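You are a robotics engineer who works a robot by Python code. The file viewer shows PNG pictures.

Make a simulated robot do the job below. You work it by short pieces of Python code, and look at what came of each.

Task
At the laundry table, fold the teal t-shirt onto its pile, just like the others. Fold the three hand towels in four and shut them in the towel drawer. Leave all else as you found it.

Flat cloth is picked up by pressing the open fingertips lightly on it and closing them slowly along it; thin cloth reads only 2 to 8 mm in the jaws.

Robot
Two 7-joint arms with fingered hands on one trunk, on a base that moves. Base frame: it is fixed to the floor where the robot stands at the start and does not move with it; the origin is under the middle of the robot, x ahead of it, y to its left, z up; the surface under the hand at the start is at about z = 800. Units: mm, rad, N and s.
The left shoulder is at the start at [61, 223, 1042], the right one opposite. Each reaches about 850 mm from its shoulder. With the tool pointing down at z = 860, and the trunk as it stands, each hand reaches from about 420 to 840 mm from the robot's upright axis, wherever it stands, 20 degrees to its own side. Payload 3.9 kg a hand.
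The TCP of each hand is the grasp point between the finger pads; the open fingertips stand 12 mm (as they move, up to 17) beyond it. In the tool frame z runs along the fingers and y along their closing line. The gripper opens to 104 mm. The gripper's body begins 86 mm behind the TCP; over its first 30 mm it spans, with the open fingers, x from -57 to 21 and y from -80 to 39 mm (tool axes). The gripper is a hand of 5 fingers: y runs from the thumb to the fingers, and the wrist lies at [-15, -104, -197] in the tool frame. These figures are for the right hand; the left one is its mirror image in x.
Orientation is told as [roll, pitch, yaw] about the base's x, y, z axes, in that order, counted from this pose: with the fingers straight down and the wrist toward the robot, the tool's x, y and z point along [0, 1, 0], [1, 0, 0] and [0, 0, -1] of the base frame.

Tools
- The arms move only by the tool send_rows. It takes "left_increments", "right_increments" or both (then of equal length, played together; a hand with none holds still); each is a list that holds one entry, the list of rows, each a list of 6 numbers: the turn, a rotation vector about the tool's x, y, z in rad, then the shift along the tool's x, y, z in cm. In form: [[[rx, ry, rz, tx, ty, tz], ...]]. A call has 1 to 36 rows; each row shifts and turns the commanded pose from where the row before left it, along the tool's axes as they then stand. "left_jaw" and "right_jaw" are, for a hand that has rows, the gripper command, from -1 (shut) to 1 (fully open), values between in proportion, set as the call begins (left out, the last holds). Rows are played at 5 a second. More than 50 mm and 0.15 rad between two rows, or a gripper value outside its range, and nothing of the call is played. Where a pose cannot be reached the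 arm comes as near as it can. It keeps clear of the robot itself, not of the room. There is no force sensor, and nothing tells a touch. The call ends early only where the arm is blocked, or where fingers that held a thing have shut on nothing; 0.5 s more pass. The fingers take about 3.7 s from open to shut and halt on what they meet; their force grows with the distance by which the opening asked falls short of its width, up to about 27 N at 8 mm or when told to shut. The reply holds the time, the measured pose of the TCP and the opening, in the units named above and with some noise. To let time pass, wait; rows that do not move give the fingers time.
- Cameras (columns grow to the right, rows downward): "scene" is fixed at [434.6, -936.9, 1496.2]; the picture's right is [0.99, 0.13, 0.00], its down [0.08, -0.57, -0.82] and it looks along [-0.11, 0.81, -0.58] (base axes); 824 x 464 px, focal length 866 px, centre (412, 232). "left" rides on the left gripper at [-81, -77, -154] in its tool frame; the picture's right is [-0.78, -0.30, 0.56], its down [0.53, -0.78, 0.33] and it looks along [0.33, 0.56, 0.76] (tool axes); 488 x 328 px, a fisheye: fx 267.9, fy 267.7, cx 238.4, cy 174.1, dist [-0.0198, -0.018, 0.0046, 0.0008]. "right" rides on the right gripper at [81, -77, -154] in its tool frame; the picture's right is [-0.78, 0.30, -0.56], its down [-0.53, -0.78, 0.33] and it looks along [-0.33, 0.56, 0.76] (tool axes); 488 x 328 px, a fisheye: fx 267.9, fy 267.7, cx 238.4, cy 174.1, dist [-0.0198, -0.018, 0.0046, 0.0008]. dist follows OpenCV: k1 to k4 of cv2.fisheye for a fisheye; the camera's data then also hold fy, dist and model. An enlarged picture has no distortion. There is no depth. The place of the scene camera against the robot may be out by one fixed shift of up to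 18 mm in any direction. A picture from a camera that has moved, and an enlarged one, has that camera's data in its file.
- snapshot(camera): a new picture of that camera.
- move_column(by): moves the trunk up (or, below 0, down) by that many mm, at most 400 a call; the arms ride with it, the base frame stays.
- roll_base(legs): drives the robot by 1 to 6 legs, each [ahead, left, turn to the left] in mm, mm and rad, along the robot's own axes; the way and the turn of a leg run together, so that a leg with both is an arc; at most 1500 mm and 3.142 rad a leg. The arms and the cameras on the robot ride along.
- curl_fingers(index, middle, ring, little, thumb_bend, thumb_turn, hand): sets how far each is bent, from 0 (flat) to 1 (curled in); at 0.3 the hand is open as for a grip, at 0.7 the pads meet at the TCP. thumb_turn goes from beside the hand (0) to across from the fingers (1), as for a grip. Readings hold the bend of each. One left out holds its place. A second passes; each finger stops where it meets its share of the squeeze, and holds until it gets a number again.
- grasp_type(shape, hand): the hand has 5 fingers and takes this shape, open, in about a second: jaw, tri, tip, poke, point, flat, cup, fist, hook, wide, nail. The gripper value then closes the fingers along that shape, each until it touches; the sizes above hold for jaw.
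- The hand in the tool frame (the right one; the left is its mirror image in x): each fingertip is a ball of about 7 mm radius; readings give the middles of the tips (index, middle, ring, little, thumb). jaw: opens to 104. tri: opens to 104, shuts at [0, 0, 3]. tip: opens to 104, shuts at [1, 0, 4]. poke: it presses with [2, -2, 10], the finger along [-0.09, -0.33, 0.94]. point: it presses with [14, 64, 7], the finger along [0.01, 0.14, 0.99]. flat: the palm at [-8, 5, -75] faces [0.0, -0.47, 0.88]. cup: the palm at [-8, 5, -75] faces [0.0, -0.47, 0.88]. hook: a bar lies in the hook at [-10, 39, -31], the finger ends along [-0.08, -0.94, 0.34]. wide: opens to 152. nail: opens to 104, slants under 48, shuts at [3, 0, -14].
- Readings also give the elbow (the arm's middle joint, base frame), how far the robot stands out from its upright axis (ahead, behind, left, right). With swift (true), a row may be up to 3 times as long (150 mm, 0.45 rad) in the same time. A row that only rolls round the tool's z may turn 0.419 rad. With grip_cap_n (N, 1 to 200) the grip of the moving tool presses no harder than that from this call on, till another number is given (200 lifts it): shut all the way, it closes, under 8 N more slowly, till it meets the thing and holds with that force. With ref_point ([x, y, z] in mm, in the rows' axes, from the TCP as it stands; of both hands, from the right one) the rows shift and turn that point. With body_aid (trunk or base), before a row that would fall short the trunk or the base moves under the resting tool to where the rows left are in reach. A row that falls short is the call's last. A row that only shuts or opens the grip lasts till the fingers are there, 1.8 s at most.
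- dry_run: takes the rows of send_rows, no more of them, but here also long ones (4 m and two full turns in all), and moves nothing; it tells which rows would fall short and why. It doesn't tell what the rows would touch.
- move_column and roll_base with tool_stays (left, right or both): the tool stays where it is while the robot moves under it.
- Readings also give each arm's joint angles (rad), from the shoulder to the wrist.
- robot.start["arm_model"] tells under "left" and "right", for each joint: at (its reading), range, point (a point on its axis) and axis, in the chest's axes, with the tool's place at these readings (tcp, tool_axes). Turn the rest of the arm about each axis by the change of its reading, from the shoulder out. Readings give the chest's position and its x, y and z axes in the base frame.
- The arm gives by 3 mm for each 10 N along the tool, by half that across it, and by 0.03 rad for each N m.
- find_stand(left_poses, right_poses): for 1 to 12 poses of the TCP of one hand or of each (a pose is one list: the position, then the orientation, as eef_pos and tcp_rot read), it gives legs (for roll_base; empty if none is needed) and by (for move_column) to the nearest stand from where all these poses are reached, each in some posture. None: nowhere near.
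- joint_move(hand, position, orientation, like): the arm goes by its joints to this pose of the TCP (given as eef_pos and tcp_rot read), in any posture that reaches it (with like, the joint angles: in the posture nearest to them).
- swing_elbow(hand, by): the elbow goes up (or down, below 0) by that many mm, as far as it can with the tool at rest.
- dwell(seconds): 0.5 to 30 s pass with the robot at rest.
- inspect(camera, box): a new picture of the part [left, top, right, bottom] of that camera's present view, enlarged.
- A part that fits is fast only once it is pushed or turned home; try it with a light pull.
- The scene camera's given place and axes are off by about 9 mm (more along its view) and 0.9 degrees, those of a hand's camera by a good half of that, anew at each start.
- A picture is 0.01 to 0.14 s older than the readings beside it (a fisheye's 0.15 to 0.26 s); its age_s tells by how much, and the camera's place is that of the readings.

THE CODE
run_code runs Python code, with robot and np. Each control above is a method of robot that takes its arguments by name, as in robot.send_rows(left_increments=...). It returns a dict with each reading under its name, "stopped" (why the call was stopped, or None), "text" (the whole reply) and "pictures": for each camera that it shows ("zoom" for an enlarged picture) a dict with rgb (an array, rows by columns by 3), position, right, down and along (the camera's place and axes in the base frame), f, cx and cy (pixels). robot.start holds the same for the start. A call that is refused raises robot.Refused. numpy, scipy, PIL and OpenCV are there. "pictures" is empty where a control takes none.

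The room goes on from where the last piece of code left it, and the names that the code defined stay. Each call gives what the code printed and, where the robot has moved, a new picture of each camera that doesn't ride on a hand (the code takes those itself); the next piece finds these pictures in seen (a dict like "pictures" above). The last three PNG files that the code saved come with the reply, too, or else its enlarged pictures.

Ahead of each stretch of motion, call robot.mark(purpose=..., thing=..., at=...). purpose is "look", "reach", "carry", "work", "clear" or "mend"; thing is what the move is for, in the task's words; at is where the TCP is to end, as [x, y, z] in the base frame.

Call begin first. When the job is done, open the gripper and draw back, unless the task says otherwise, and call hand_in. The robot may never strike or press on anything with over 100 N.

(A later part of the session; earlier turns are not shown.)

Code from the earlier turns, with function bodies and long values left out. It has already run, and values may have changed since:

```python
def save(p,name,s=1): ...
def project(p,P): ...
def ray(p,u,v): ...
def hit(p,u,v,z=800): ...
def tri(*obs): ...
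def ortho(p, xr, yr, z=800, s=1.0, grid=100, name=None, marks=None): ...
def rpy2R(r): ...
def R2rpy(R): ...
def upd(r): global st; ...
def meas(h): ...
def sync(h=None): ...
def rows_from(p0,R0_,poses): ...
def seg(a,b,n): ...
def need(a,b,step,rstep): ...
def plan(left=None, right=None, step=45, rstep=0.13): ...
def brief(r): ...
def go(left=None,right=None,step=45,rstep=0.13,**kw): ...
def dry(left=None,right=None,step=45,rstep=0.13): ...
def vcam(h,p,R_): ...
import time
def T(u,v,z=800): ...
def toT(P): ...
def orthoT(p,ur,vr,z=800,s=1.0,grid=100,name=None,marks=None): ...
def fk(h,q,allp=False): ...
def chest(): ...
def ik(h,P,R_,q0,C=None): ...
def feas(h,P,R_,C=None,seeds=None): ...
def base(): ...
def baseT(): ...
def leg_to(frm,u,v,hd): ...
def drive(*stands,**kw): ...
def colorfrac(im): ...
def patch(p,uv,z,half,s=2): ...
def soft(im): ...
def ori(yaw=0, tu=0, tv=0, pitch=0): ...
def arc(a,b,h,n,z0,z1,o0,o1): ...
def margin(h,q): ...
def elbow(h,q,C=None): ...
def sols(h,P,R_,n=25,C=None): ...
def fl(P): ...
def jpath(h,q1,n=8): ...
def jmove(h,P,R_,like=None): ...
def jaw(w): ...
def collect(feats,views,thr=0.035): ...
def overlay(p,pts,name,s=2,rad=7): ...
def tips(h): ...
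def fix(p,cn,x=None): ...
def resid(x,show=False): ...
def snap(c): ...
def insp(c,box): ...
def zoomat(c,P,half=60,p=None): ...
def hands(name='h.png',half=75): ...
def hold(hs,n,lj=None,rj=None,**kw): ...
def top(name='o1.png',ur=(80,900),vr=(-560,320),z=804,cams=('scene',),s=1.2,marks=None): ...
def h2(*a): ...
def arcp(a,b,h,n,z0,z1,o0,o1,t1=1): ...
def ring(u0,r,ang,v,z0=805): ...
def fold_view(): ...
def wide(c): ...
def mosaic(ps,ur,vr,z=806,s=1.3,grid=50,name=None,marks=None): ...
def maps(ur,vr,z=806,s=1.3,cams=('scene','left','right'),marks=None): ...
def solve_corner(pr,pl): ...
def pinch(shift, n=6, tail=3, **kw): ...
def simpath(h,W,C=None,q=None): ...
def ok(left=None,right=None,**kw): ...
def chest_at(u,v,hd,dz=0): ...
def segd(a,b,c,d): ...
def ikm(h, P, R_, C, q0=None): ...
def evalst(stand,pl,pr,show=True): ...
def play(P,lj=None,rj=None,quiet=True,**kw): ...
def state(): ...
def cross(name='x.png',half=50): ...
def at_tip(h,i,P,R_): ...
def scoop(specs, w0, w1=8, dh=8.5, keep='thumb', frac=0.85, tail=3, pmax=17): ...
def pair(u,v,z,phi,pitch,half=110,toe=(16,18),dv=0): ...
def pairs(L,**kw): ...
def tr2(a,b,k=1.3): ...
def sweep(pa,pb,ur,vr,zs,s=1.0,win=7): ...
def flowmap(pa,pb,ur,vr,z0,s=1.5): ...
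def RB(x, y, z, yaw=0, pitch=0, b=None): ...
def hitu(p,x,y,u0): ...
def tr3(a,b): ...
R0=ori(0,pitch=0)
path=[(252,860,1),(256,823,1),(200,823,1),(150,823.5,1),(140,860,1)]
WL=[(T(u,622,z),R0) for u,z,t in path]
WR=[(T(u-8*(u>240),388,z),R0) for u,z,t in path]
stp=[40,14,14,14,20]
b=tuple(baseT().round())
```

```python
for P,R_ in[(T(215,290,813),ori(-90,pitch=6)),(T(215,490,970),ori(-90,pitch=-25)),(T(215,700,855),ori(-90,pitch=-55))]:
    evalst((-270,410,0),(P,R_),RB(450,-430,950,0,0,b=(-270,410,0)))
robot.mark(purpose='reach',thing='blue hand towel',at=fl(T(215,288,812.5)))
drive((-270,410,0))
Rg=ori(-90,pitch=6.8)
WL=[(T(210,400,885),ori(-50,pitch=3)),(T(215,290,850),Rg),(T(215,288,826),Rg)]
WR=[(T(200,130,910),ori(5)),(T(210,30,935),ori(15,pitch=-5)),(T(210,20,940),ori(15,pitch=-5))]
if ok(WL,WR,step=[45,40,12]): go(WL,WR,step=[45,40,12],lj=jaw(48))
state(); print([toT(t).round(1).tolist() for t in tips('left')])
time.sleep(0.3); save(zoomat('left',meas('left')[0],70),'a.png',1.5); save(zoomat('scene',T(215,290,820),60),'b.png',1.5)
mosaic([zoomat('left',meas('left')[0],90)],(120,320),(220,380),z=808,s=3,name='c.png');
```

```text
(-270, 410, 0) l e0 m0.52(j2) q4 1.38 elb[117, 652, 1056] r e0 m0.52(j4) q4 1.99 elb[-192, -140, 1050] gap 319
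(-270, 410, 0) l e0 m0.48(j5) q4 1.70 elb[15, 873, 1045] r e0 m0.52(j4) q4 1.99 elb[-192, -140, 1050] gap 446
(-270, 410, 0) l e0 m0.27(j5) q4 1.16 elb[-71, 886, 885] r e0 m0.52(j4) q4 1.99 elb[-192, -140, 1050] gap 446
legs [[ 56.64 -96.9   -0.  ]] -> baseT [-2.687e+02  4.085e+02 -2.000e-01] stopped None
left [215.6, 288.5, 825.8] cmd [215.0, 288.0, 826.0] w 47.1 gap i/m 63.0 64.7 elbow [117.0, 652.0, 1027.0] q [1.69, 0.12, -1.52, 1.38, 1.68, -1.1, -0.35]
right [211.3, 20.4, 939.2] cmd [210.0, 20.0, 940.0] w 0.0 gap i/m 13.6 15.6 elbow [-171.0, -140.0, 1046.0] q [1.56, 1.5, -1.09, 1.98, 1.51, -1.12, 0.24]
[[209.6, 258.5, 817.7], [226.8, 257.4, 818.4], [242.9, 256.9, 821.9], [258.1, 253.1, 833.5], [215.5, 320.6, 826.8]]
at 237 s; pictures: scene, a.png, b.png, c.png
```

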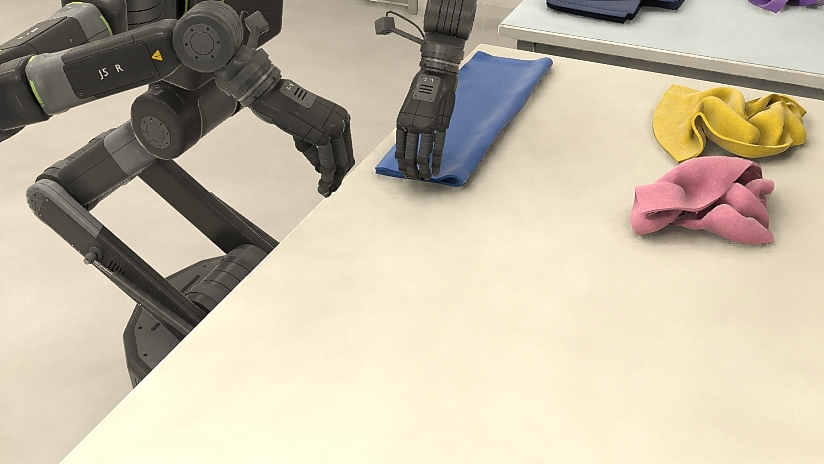

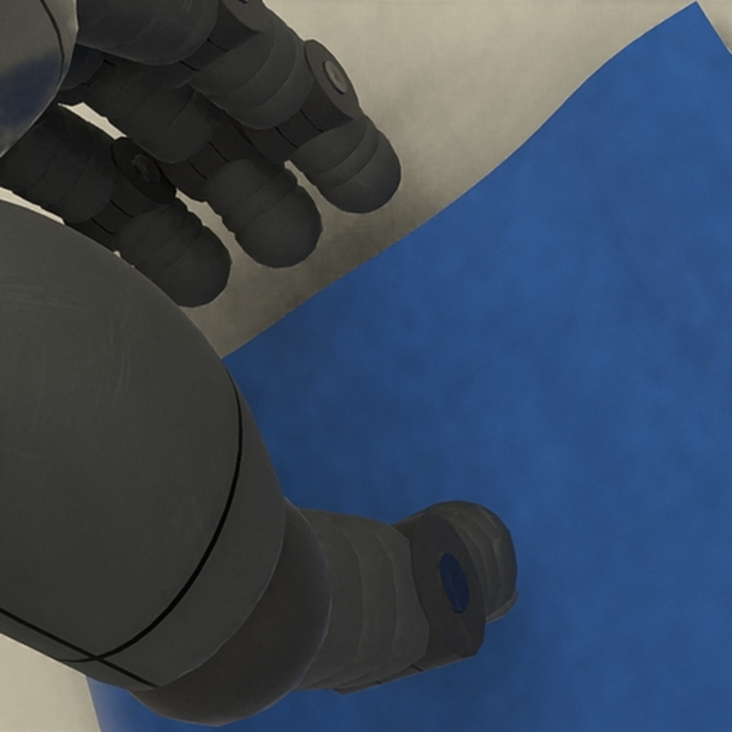

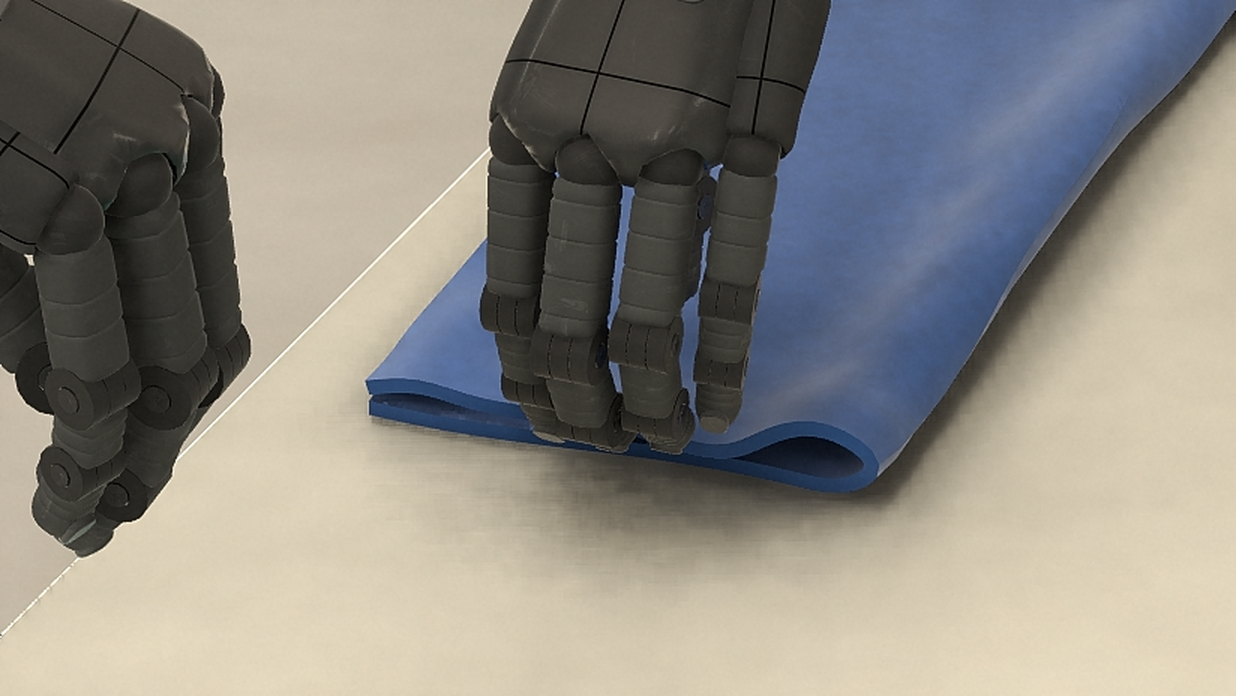

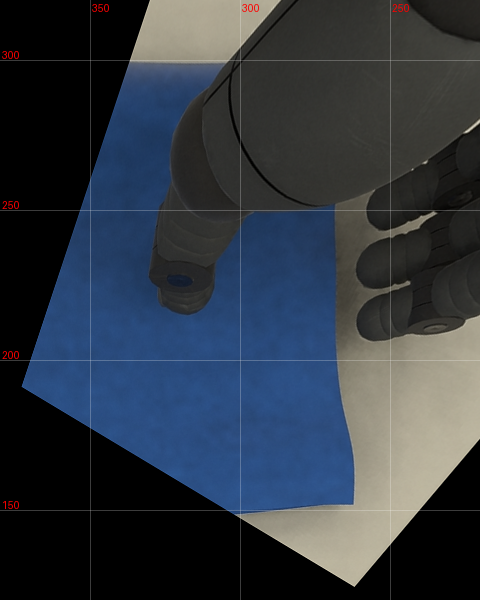

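```python
robot.mark(purpose='work',thing='blue hand towel',at=fl(T(215,305,813)))
go([(T(215,288,813),Rg)],None,step=7); print(toT(meas('left')[0]))
scoop({'left':-90},48,w1=10,dh=7.5); state(); print([toT(t).round(1).tolist() for t in tips('left')])
time.sleep(0.3); save(zoomat('left',meas('left')[0],70),'a.png',1.5); save(zoomat('scene',T(215,290,820),60),'b.png',1.5)
```

```text
[215.53246321 287.80583264 815.8       ]
left [215.4, 304.5, 813.6] cmd [215.0, 304.1, 813.0] w 0.0 gap i/m 18.8 20.8 elbow [119.0, 631.0, 1042.0] q [1.75, 0.06, -1.6, 1.32, 1.68, -1.21, -0.33]
right [211.2, 20.5, 939.4] cmd [210.0, 20.0, 940.0] w 0.0 gap i/m 14.0 13.8 elbow [-171.0, -140.0, 1045.0] q [1.56, 1.5, -1.09, 1.98, 1.51, -1.13, 0.24]
[[208.7, 302.4, 809.0], [225.4, 302.1, 807.8], [242.9, 304.5, 812.7], [257.7, 298.8, 824.7], [215.4, 318.7, 815.5]]
at 241 s; pictures: scene, a.png, b.png
```

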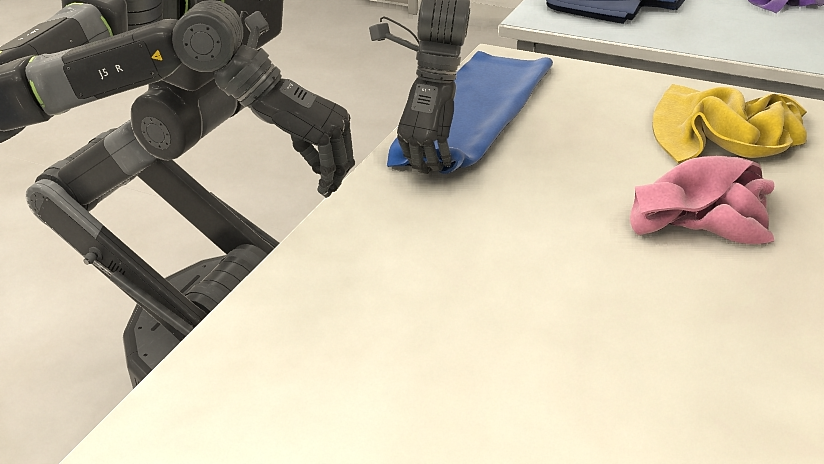

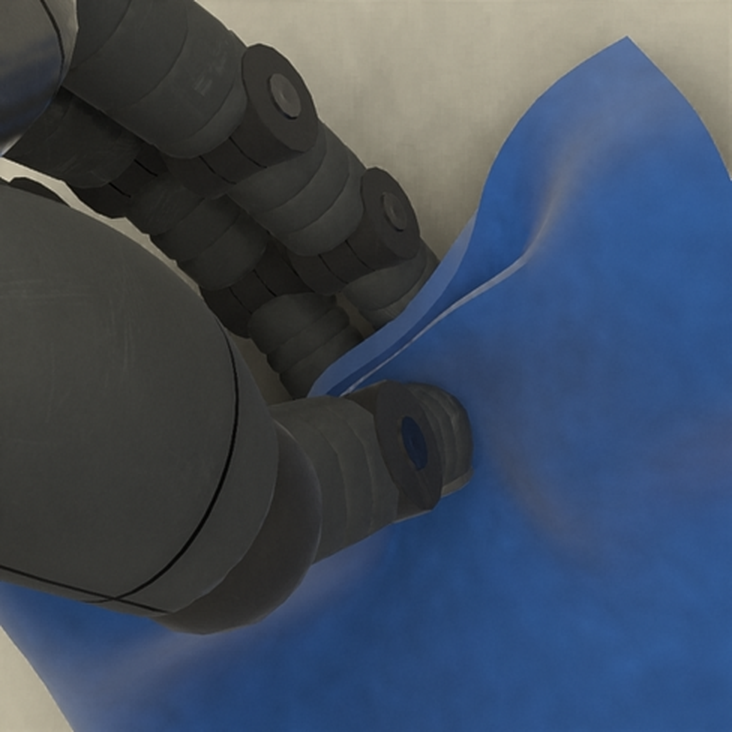

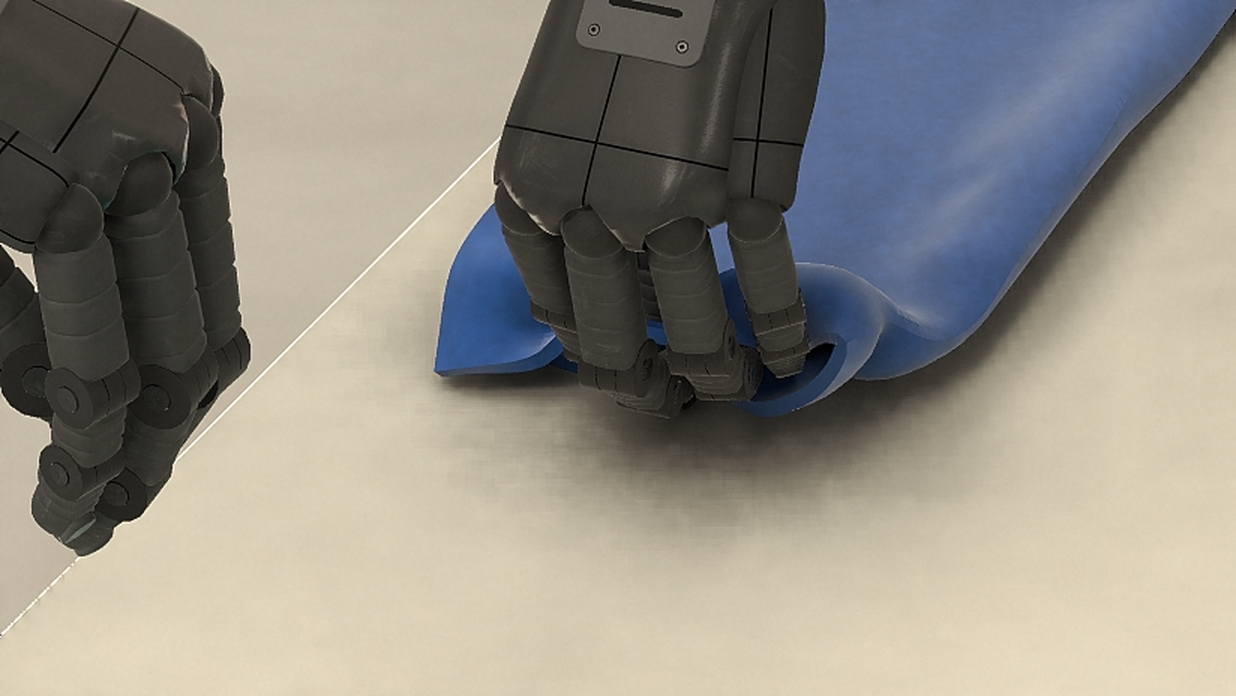

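```python
robot.mark(purpose='work',thing='blue hand towel',at=fl(T(217,700,858)))
path=[(312,840,10),(335,890,2),(375,930,-8)]
WL=[(T(215,v,z),ori(-90,pitch=p)) for v,z,p in path]
go(WL,None,step=22); state()
time.sleep(0.3); save(zoomat('left',meas('left')[0],80),'a.png',1.5); save(zoomat('scene',T(215,370,870),75),'b.png',1.5); save(zoomat('right',T(215,370,870),45),'c.png',1.5)
```

```text
left [215.4, 375.6, 930.5] cmd [215.0, 375.0, 930.0] w 0.0 gap i/m 19.0 19.9 elbow [89.0, 767.0, 1038.0] q [1.71, 0.48, -1.3, 1.63, 1.88, -1.1, -0.46]
right [211.2, 20.5, 939.4] cmd [210.0, 20.0, 940.0] w 0.0 gap i/m 12.3 13.8 elbow [-172.0, -140.0, 1046.0] q [1.55, 1.5, -1.09, 1.97, 1.51, -1.12, 0.24]
at 244 s; pictures: scene, a.png, b.png, c.png
```

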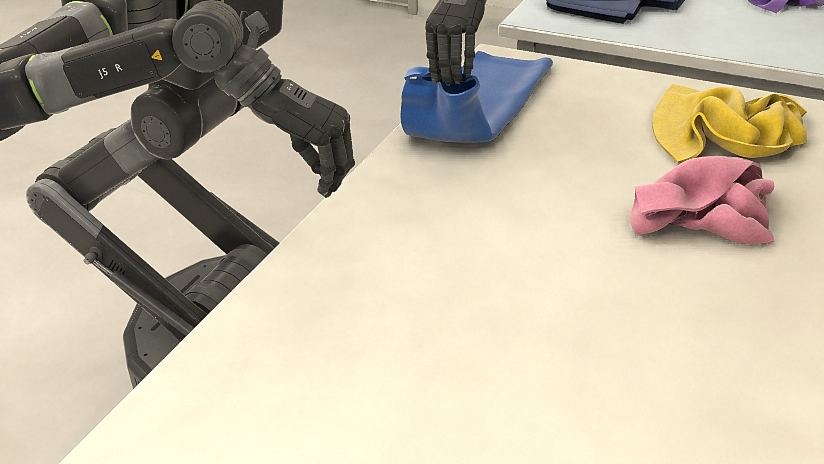

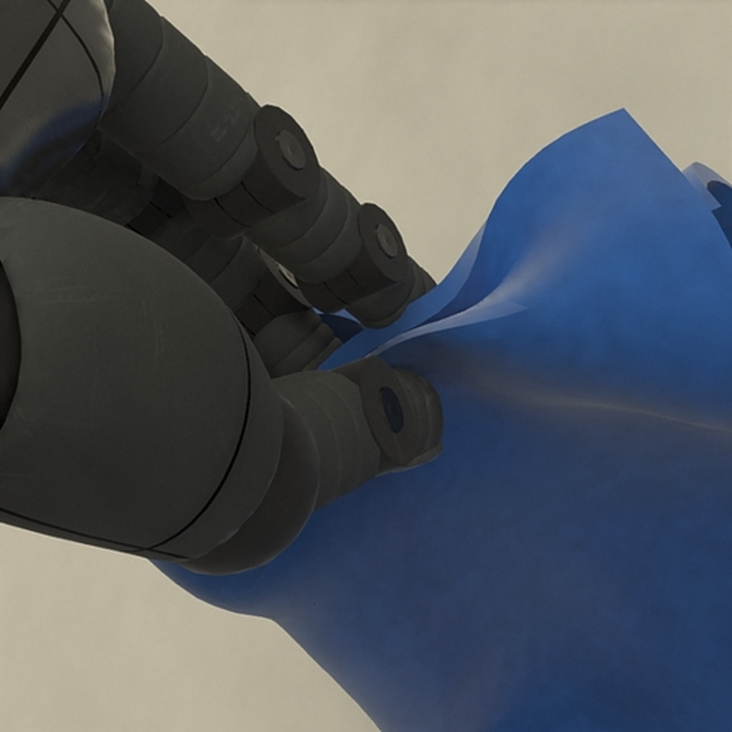

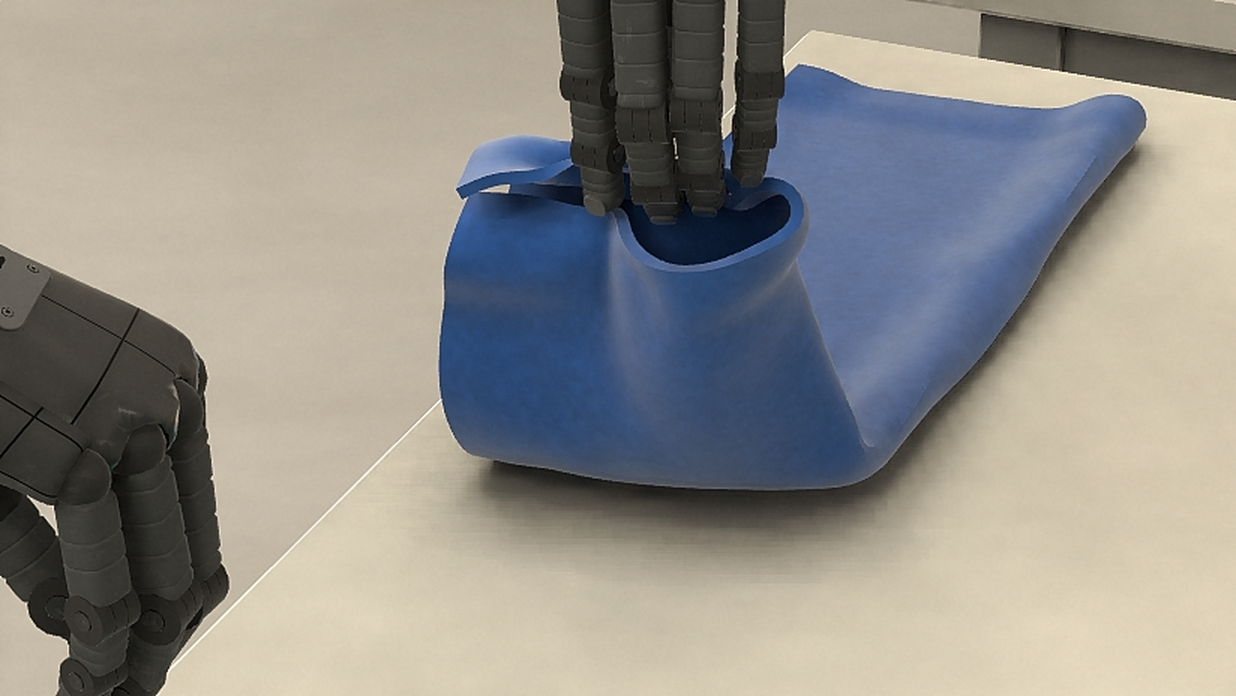

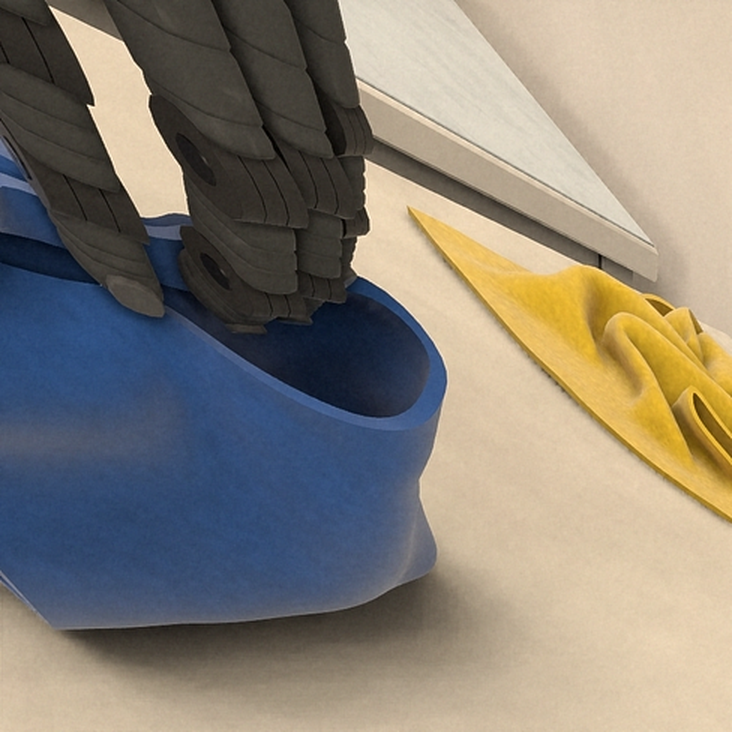

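```python
path=[(430,955,-18),(500,968,-28),(570,955,-38),(640,920,-47),(698,866,-55)]
WL=[(T(216,v,z),ori(-90,pitch=p)) for v,z,p in path]
if ok(WL,None,step=24): go(WL,None,step=24)
state()
time.sleep(0.3); save(snap('left'),'a.png',2); save(zoomat('scene',T(220,620,830),55),'b.png',1.5); save(zoomat('right',T(215,600,830),40),'c.png',1.5)
```

```text
left [216.5, 699.2, 866.3] cmd [216.0, 698.0, 866.0] w 0.0 gap i/m 19.1 19.8 elbow [-70.0, 884.0, 886.0] q [0.81, 0.9, -0.42, 1.17, 2.58, -1.64, -1.51]
right [211.4, 21.3, 939.4] cmd [210.0, 20.0, 940.0] w 2.3 gap i/m 12.0 12.4 elbow [-171.0, -140.0, 1045.0] q [1.56, 1.5, -1.09, 1.97, 1.51, -1.12, 0.23]
at 248 s; pictures: scene, a.png, b.png, c.png
```

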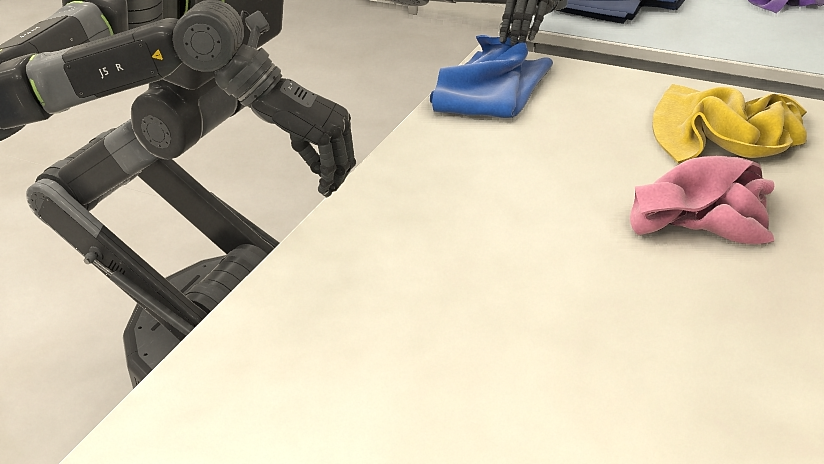

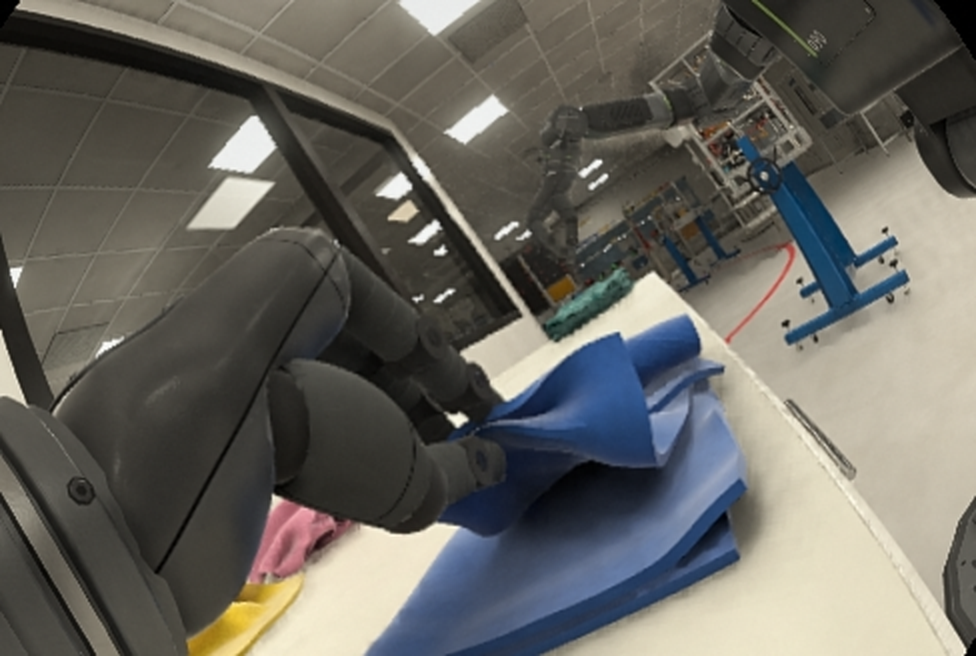

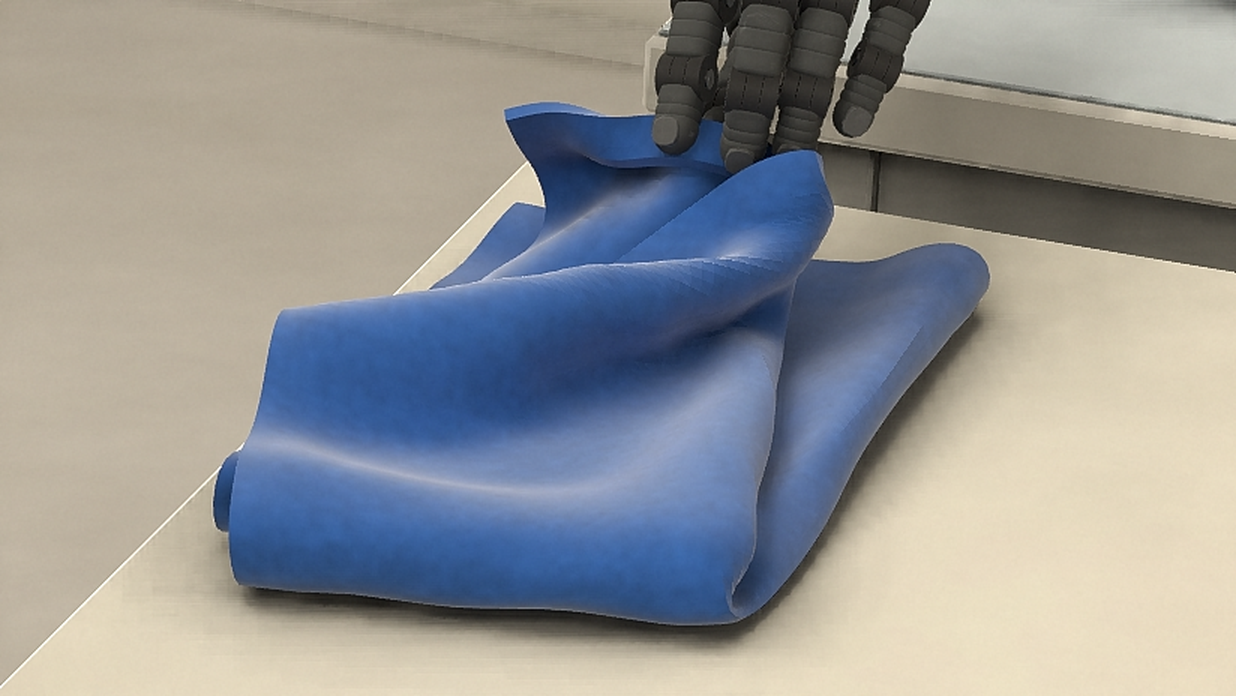

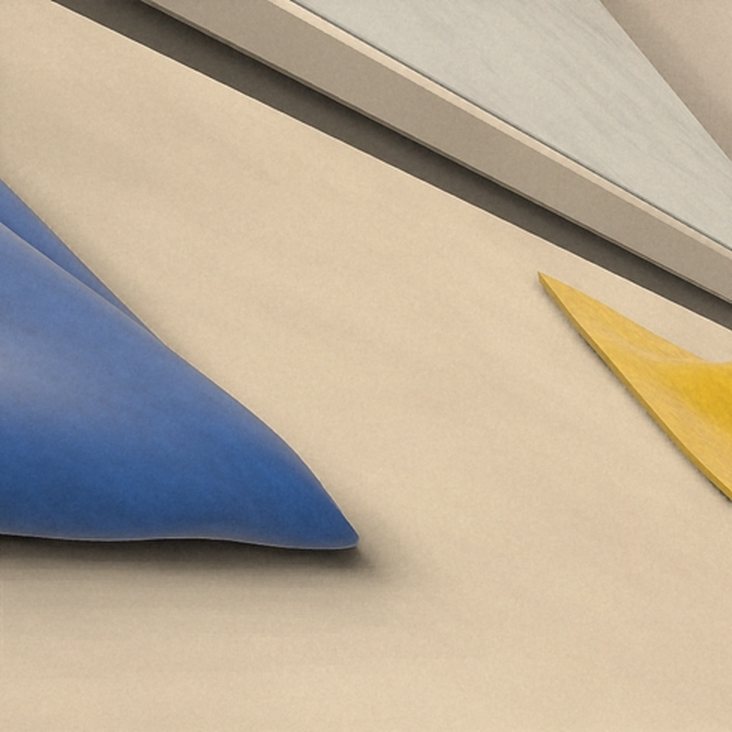

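```python
save(zoomat('left',T(190,600,840),75),'a.png',1.8); save(snap('right'),'b.png',2); save(insp('right',[0,0,130,130]),'c.png',1.5)
```

```text
at 248 s; pictures: a.png, b.png, c.png
```

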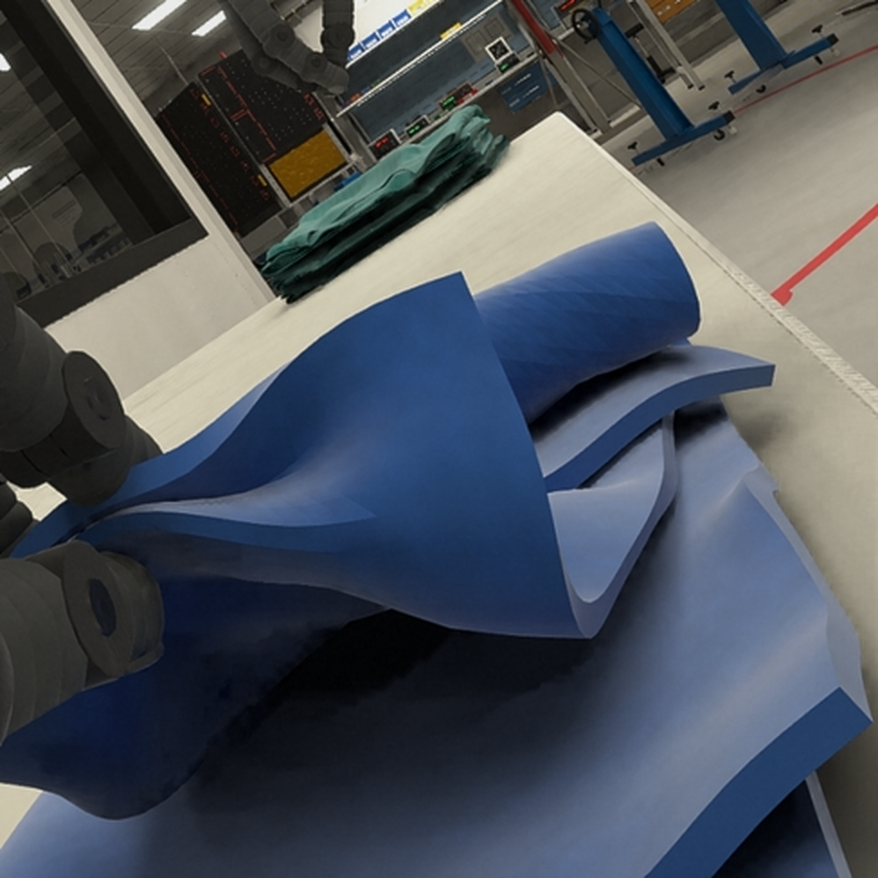

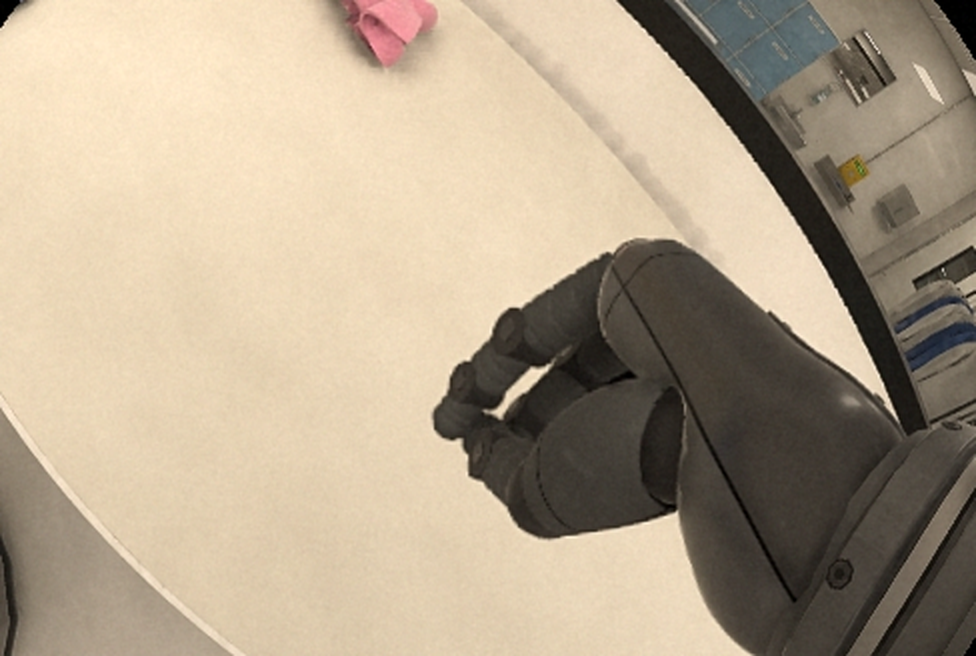

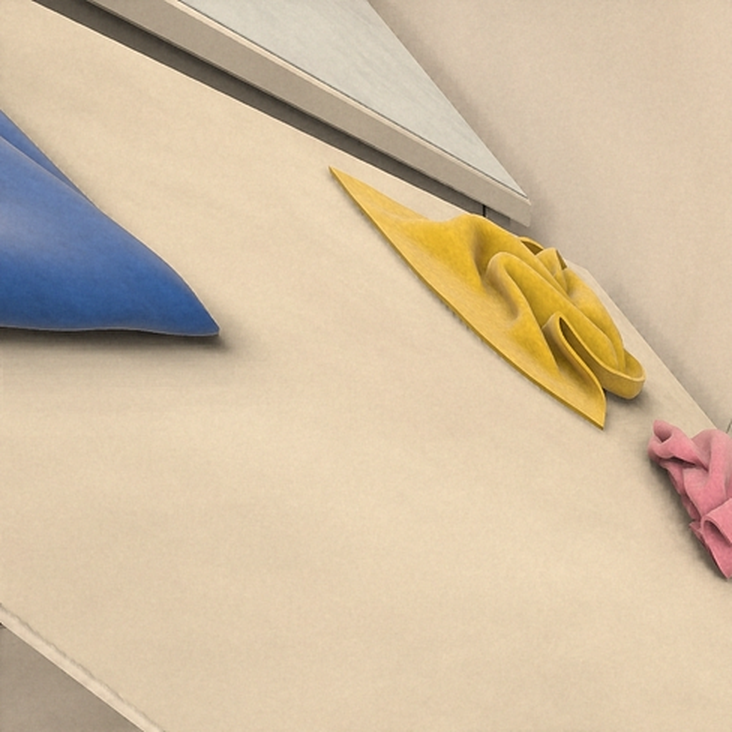

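```python
ps=zoomat('scene',T(220,620,830),55); pL=zoomat('left',T(190,600,840),75)
for n_,xy,z in[('crease near',(235,583),808),('crease far',(735,618),806),('roll near',(280,311),845),('end far',(985,285),808)]:
    print(n_,toT(hit(ps,xy[0]/1.5,xy[1]/1.5,z)).round())
print('roll near',[ (toT(x[0]).round(),x[1]) for x in [tri((ps,280/1.5,311/1.5),(pL,660/1.8,224/1.8))]])
print('inner corner',[ (toT(x[0]).round(),x[1]) for x in [tri((ps,505/1.5,110/1.5),(pL,461/1.8,273/1.8))]])
for z in(820,830): print('outer corner',toT(hit(pL,774/1.8,366/1.8,z)).round())
print('base corners',toT(hit(pL,838/1.8,688/1.8,816)).round())
```

```text
crease near [158. 481. 808.]
crease far [290. 519. 806.]
roll near [131. 576. 845.]
end far [290. 754. 808.]
roll near [(array([128., 582., 843.]), [0.4, 0.4])]
inner corner [(array([155., 691., 867.]), [0.8, 0.8])]
outer corner [128. 626. 820.]
outer corner [129. 663. 830.]
base corners [144. 725. 816.]
at 248 s; pictures: 708_zoom.png, 710_zoom.png
```

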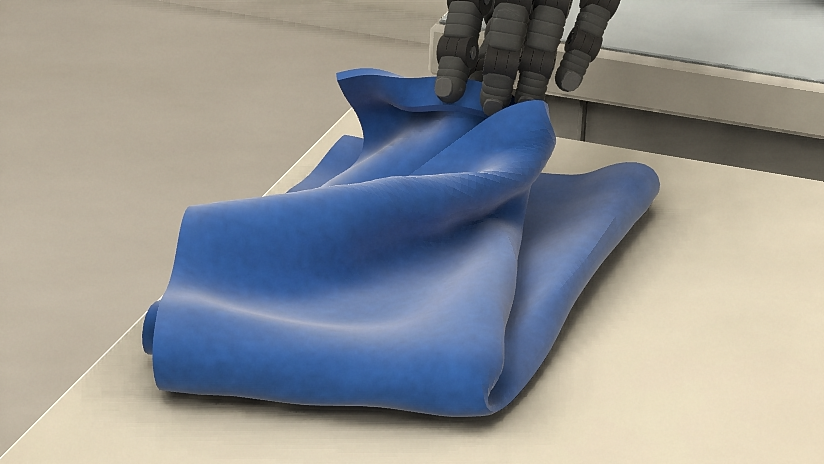

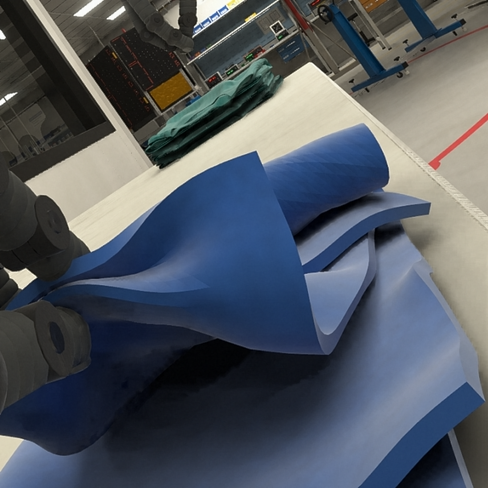

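```python
WL=[(T(232,706,853),ori(-90,pitch=-53))]
go(WL,None,step=10)
WL=[(T(232,710,853),ori(-90,pitch=-53)),(T(230,745,862),ori(-90,pitch=-48)),(T(215,750,900),ori(-88,pitch=-28)),(T(190,700,935),ori(-80,pitch=-5))]
stp=[1.2,12,25,35]
if ok(WL,None,step=stp):
    robot.mark(purpose='clear',thing='blue hand towel',at=fl(WL[-1][0]))
    go(WL,None,step=stp,lj=jaw(32))
state(); time.sleep(0.3)
save(snap('left'),'a.png',2); save(zoomat('scene',T(220,620,830),55),'b.png',1.5); mosaic(wide('left')[::-1],(90,330),(450,800),z=825,s=2.5,name='c.png');
```

```text
left [190.2, 700.6, 935.5] cmd [190.0, 700.0, 935.0] w 32.3 gap i/m 47.3 48.4 elbow [-68.0, 922.0, 984.0] q [1.24, 1.12, -0.63, 1.72, 1.97, -1.57, -0.79]
right [211.2, 20.9, 939.4] cmd [210.0, 20.0, 940.0] w 4.6 gap i/m 16.8 16.0 elbow [-171.0, -140.0, 1045.0] q [1.56, 1.5, -1.09, 1.97, 1.51, -1.12, 0.23]
at 253 s; pictures: scene, a.png, b.png, c.png
```

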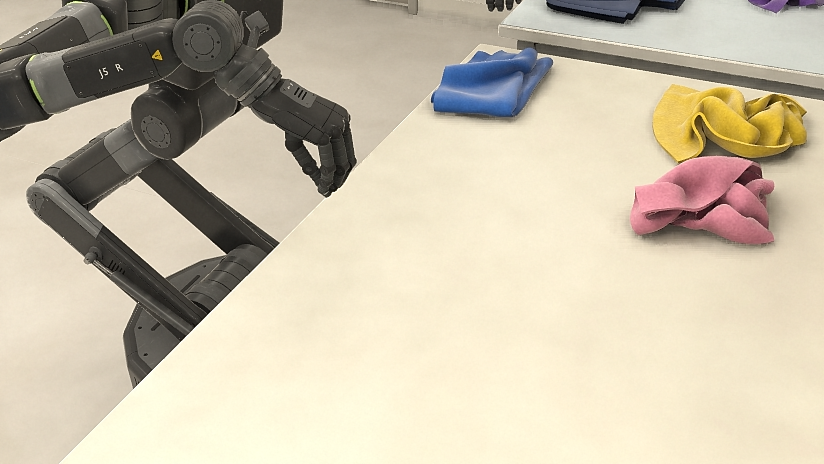

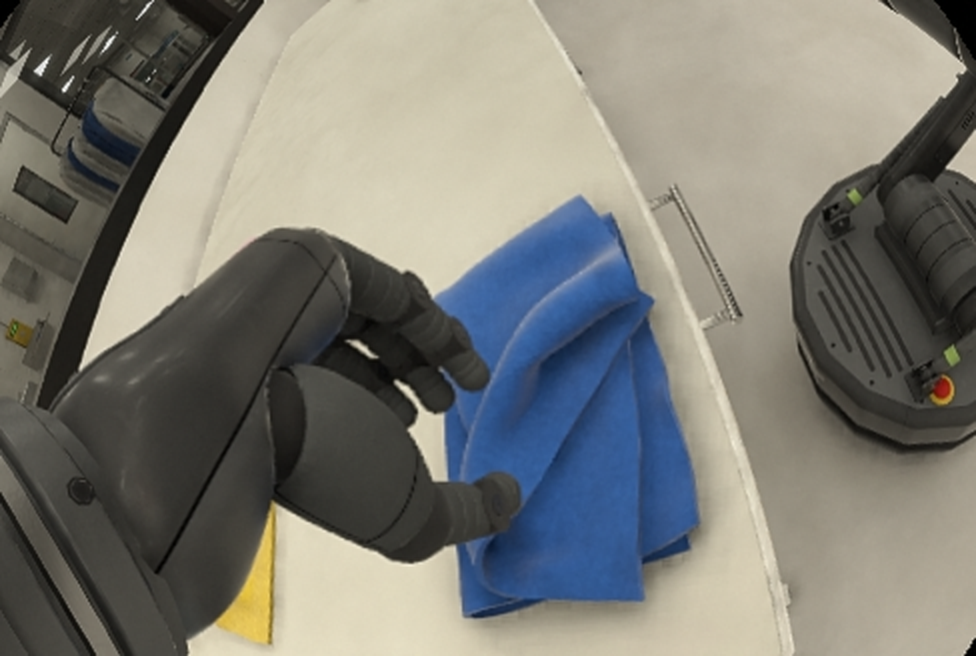

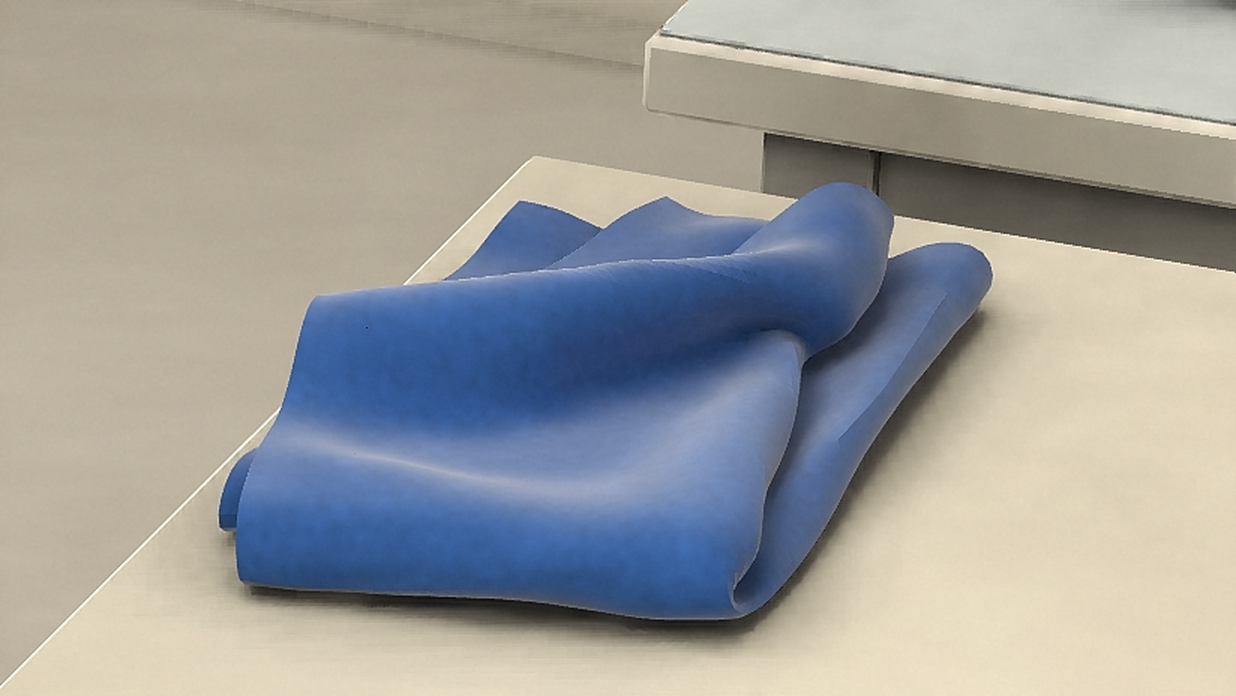

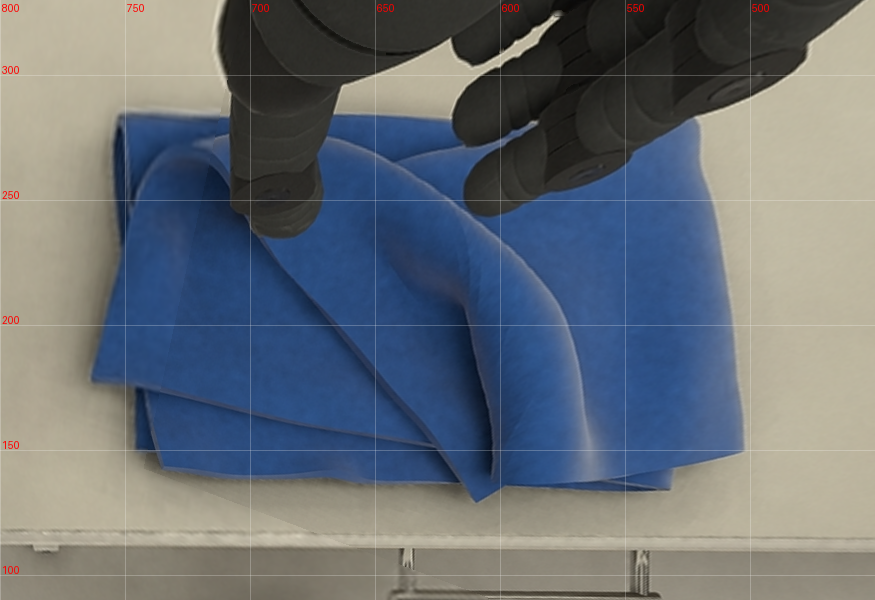

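```python
Rg=ori(14,pitch=-8)
WL=[(T(165,640,890),ori(-10,pitch=-7)),(T(160,619,848),Rg)]
if ok(WL,None,step=[40,25]):
    robot.mark(purpose='mend',thing='blue hand towel',at=fl(T(160,619,823)))
    go(WL,None,step=[40,25],lj=jaw(27))
state(); time.sleep(0.3); print([toT(t).round(1).tolist() for t in tips('left')])
pL2=zoomat('left',T(165,625,820),65); save(pL2,'a.png',1.8)
mosaic([pL2],(100,260),(550,720),z=816,s=4,name='c.png');
```

```text
left [159.8, 620.2, 848.5] cmd [160.0, 619.0, 848.0] w 27.4 gap i/m 43.3 43.9 elbow [-33.0, 884.0, 929.0] q [1.12, 0.92, -0.94, 2.49, 0.59, -1.88, 1.39]
right [211.2, 20.5, 939.3] cmd [210.0, 20.0, 940.0] w 0.0 gap i/m 10.5 10.8 elbow [-171.0, -140.0, 1045.0] q [1.56, 1.5, -1.09, 1.97, 1.51, -1.12, 0.23]
[[182.6, 619.8, 847.7], [178.1, 636.2, 847.8], [173.3, 651.7, 851.1], [170.3, 667.6, 864.3], [139.7, 615.4, 842.7]]
at 256 s; pictures: scene, a.png, c.png
```

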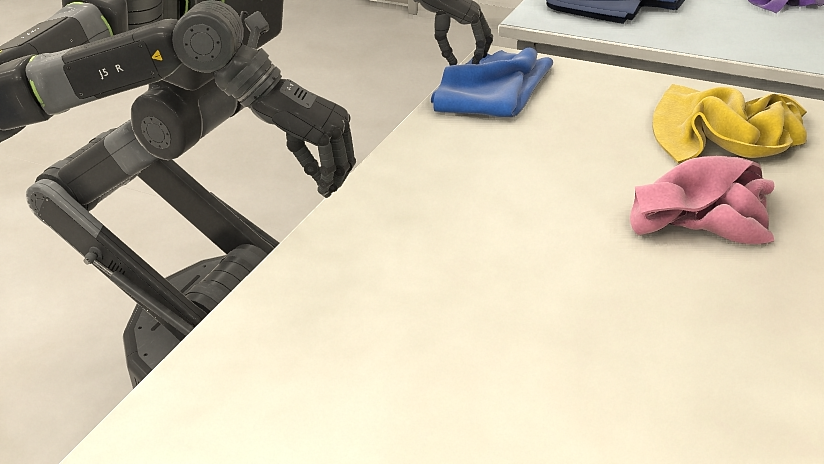

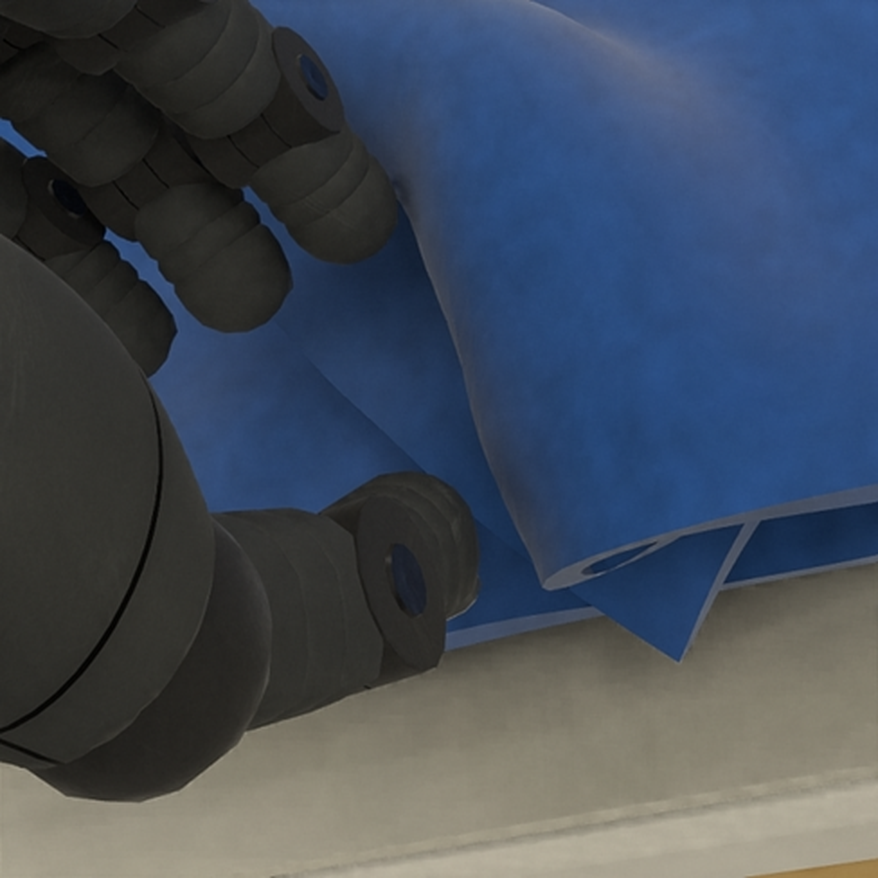

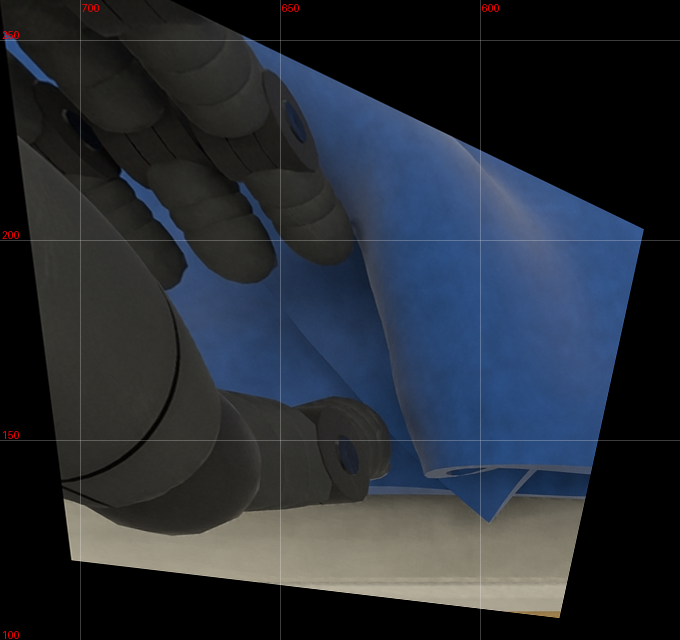

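```python
Rg=ori(25,pitch=-2.5)
WL=[(T(171,627,838),Rg),(T(171,626,825),Rg)]
if ok(WL,None,step=[12,7]):
    go(WL,None,step=[12,7]); print(toT(meas('left')[0]).round(1),[toT(t).round(1).tolist() for t in tips('left')])
    pinch({'left':-8},n=5,tail=3)
state(); time.sleep(0.3)
pL2=zoomat('left',T(165,625,820),65); save(pL2,'a.png',1.8)
```

```text
[171.1 627.1 826.2] [[193.4, 631.0, 823.4], [185.9, 646.3, 823.4], [178.5, 660.7, 826.9], [173.7, 676.3, 839.9], [151.9, 618.5, 822.4]]
left [163.3, 623.5, 825.2] cmd [163.7, 622.6, 825.0] w 0.0 gap i/m 10.7 10.0 elbow [-13.0, 878.0, 951.0] q [1.27, 0.91, -1.15, 2.4, 0.68, -1.92, 1.63]
right [211.2, 20.6, 939.3] cmd [210.0, 20.0, 940.0] w 0.0 gap i/m 10.0 13.1 elbow [-171.0, -140.0, 1045.0] q [1.56, 1.5, -1.09, 1.97, 1.51, -1.12, 0.23]
at 261 s; pictures: scene, a.png
```

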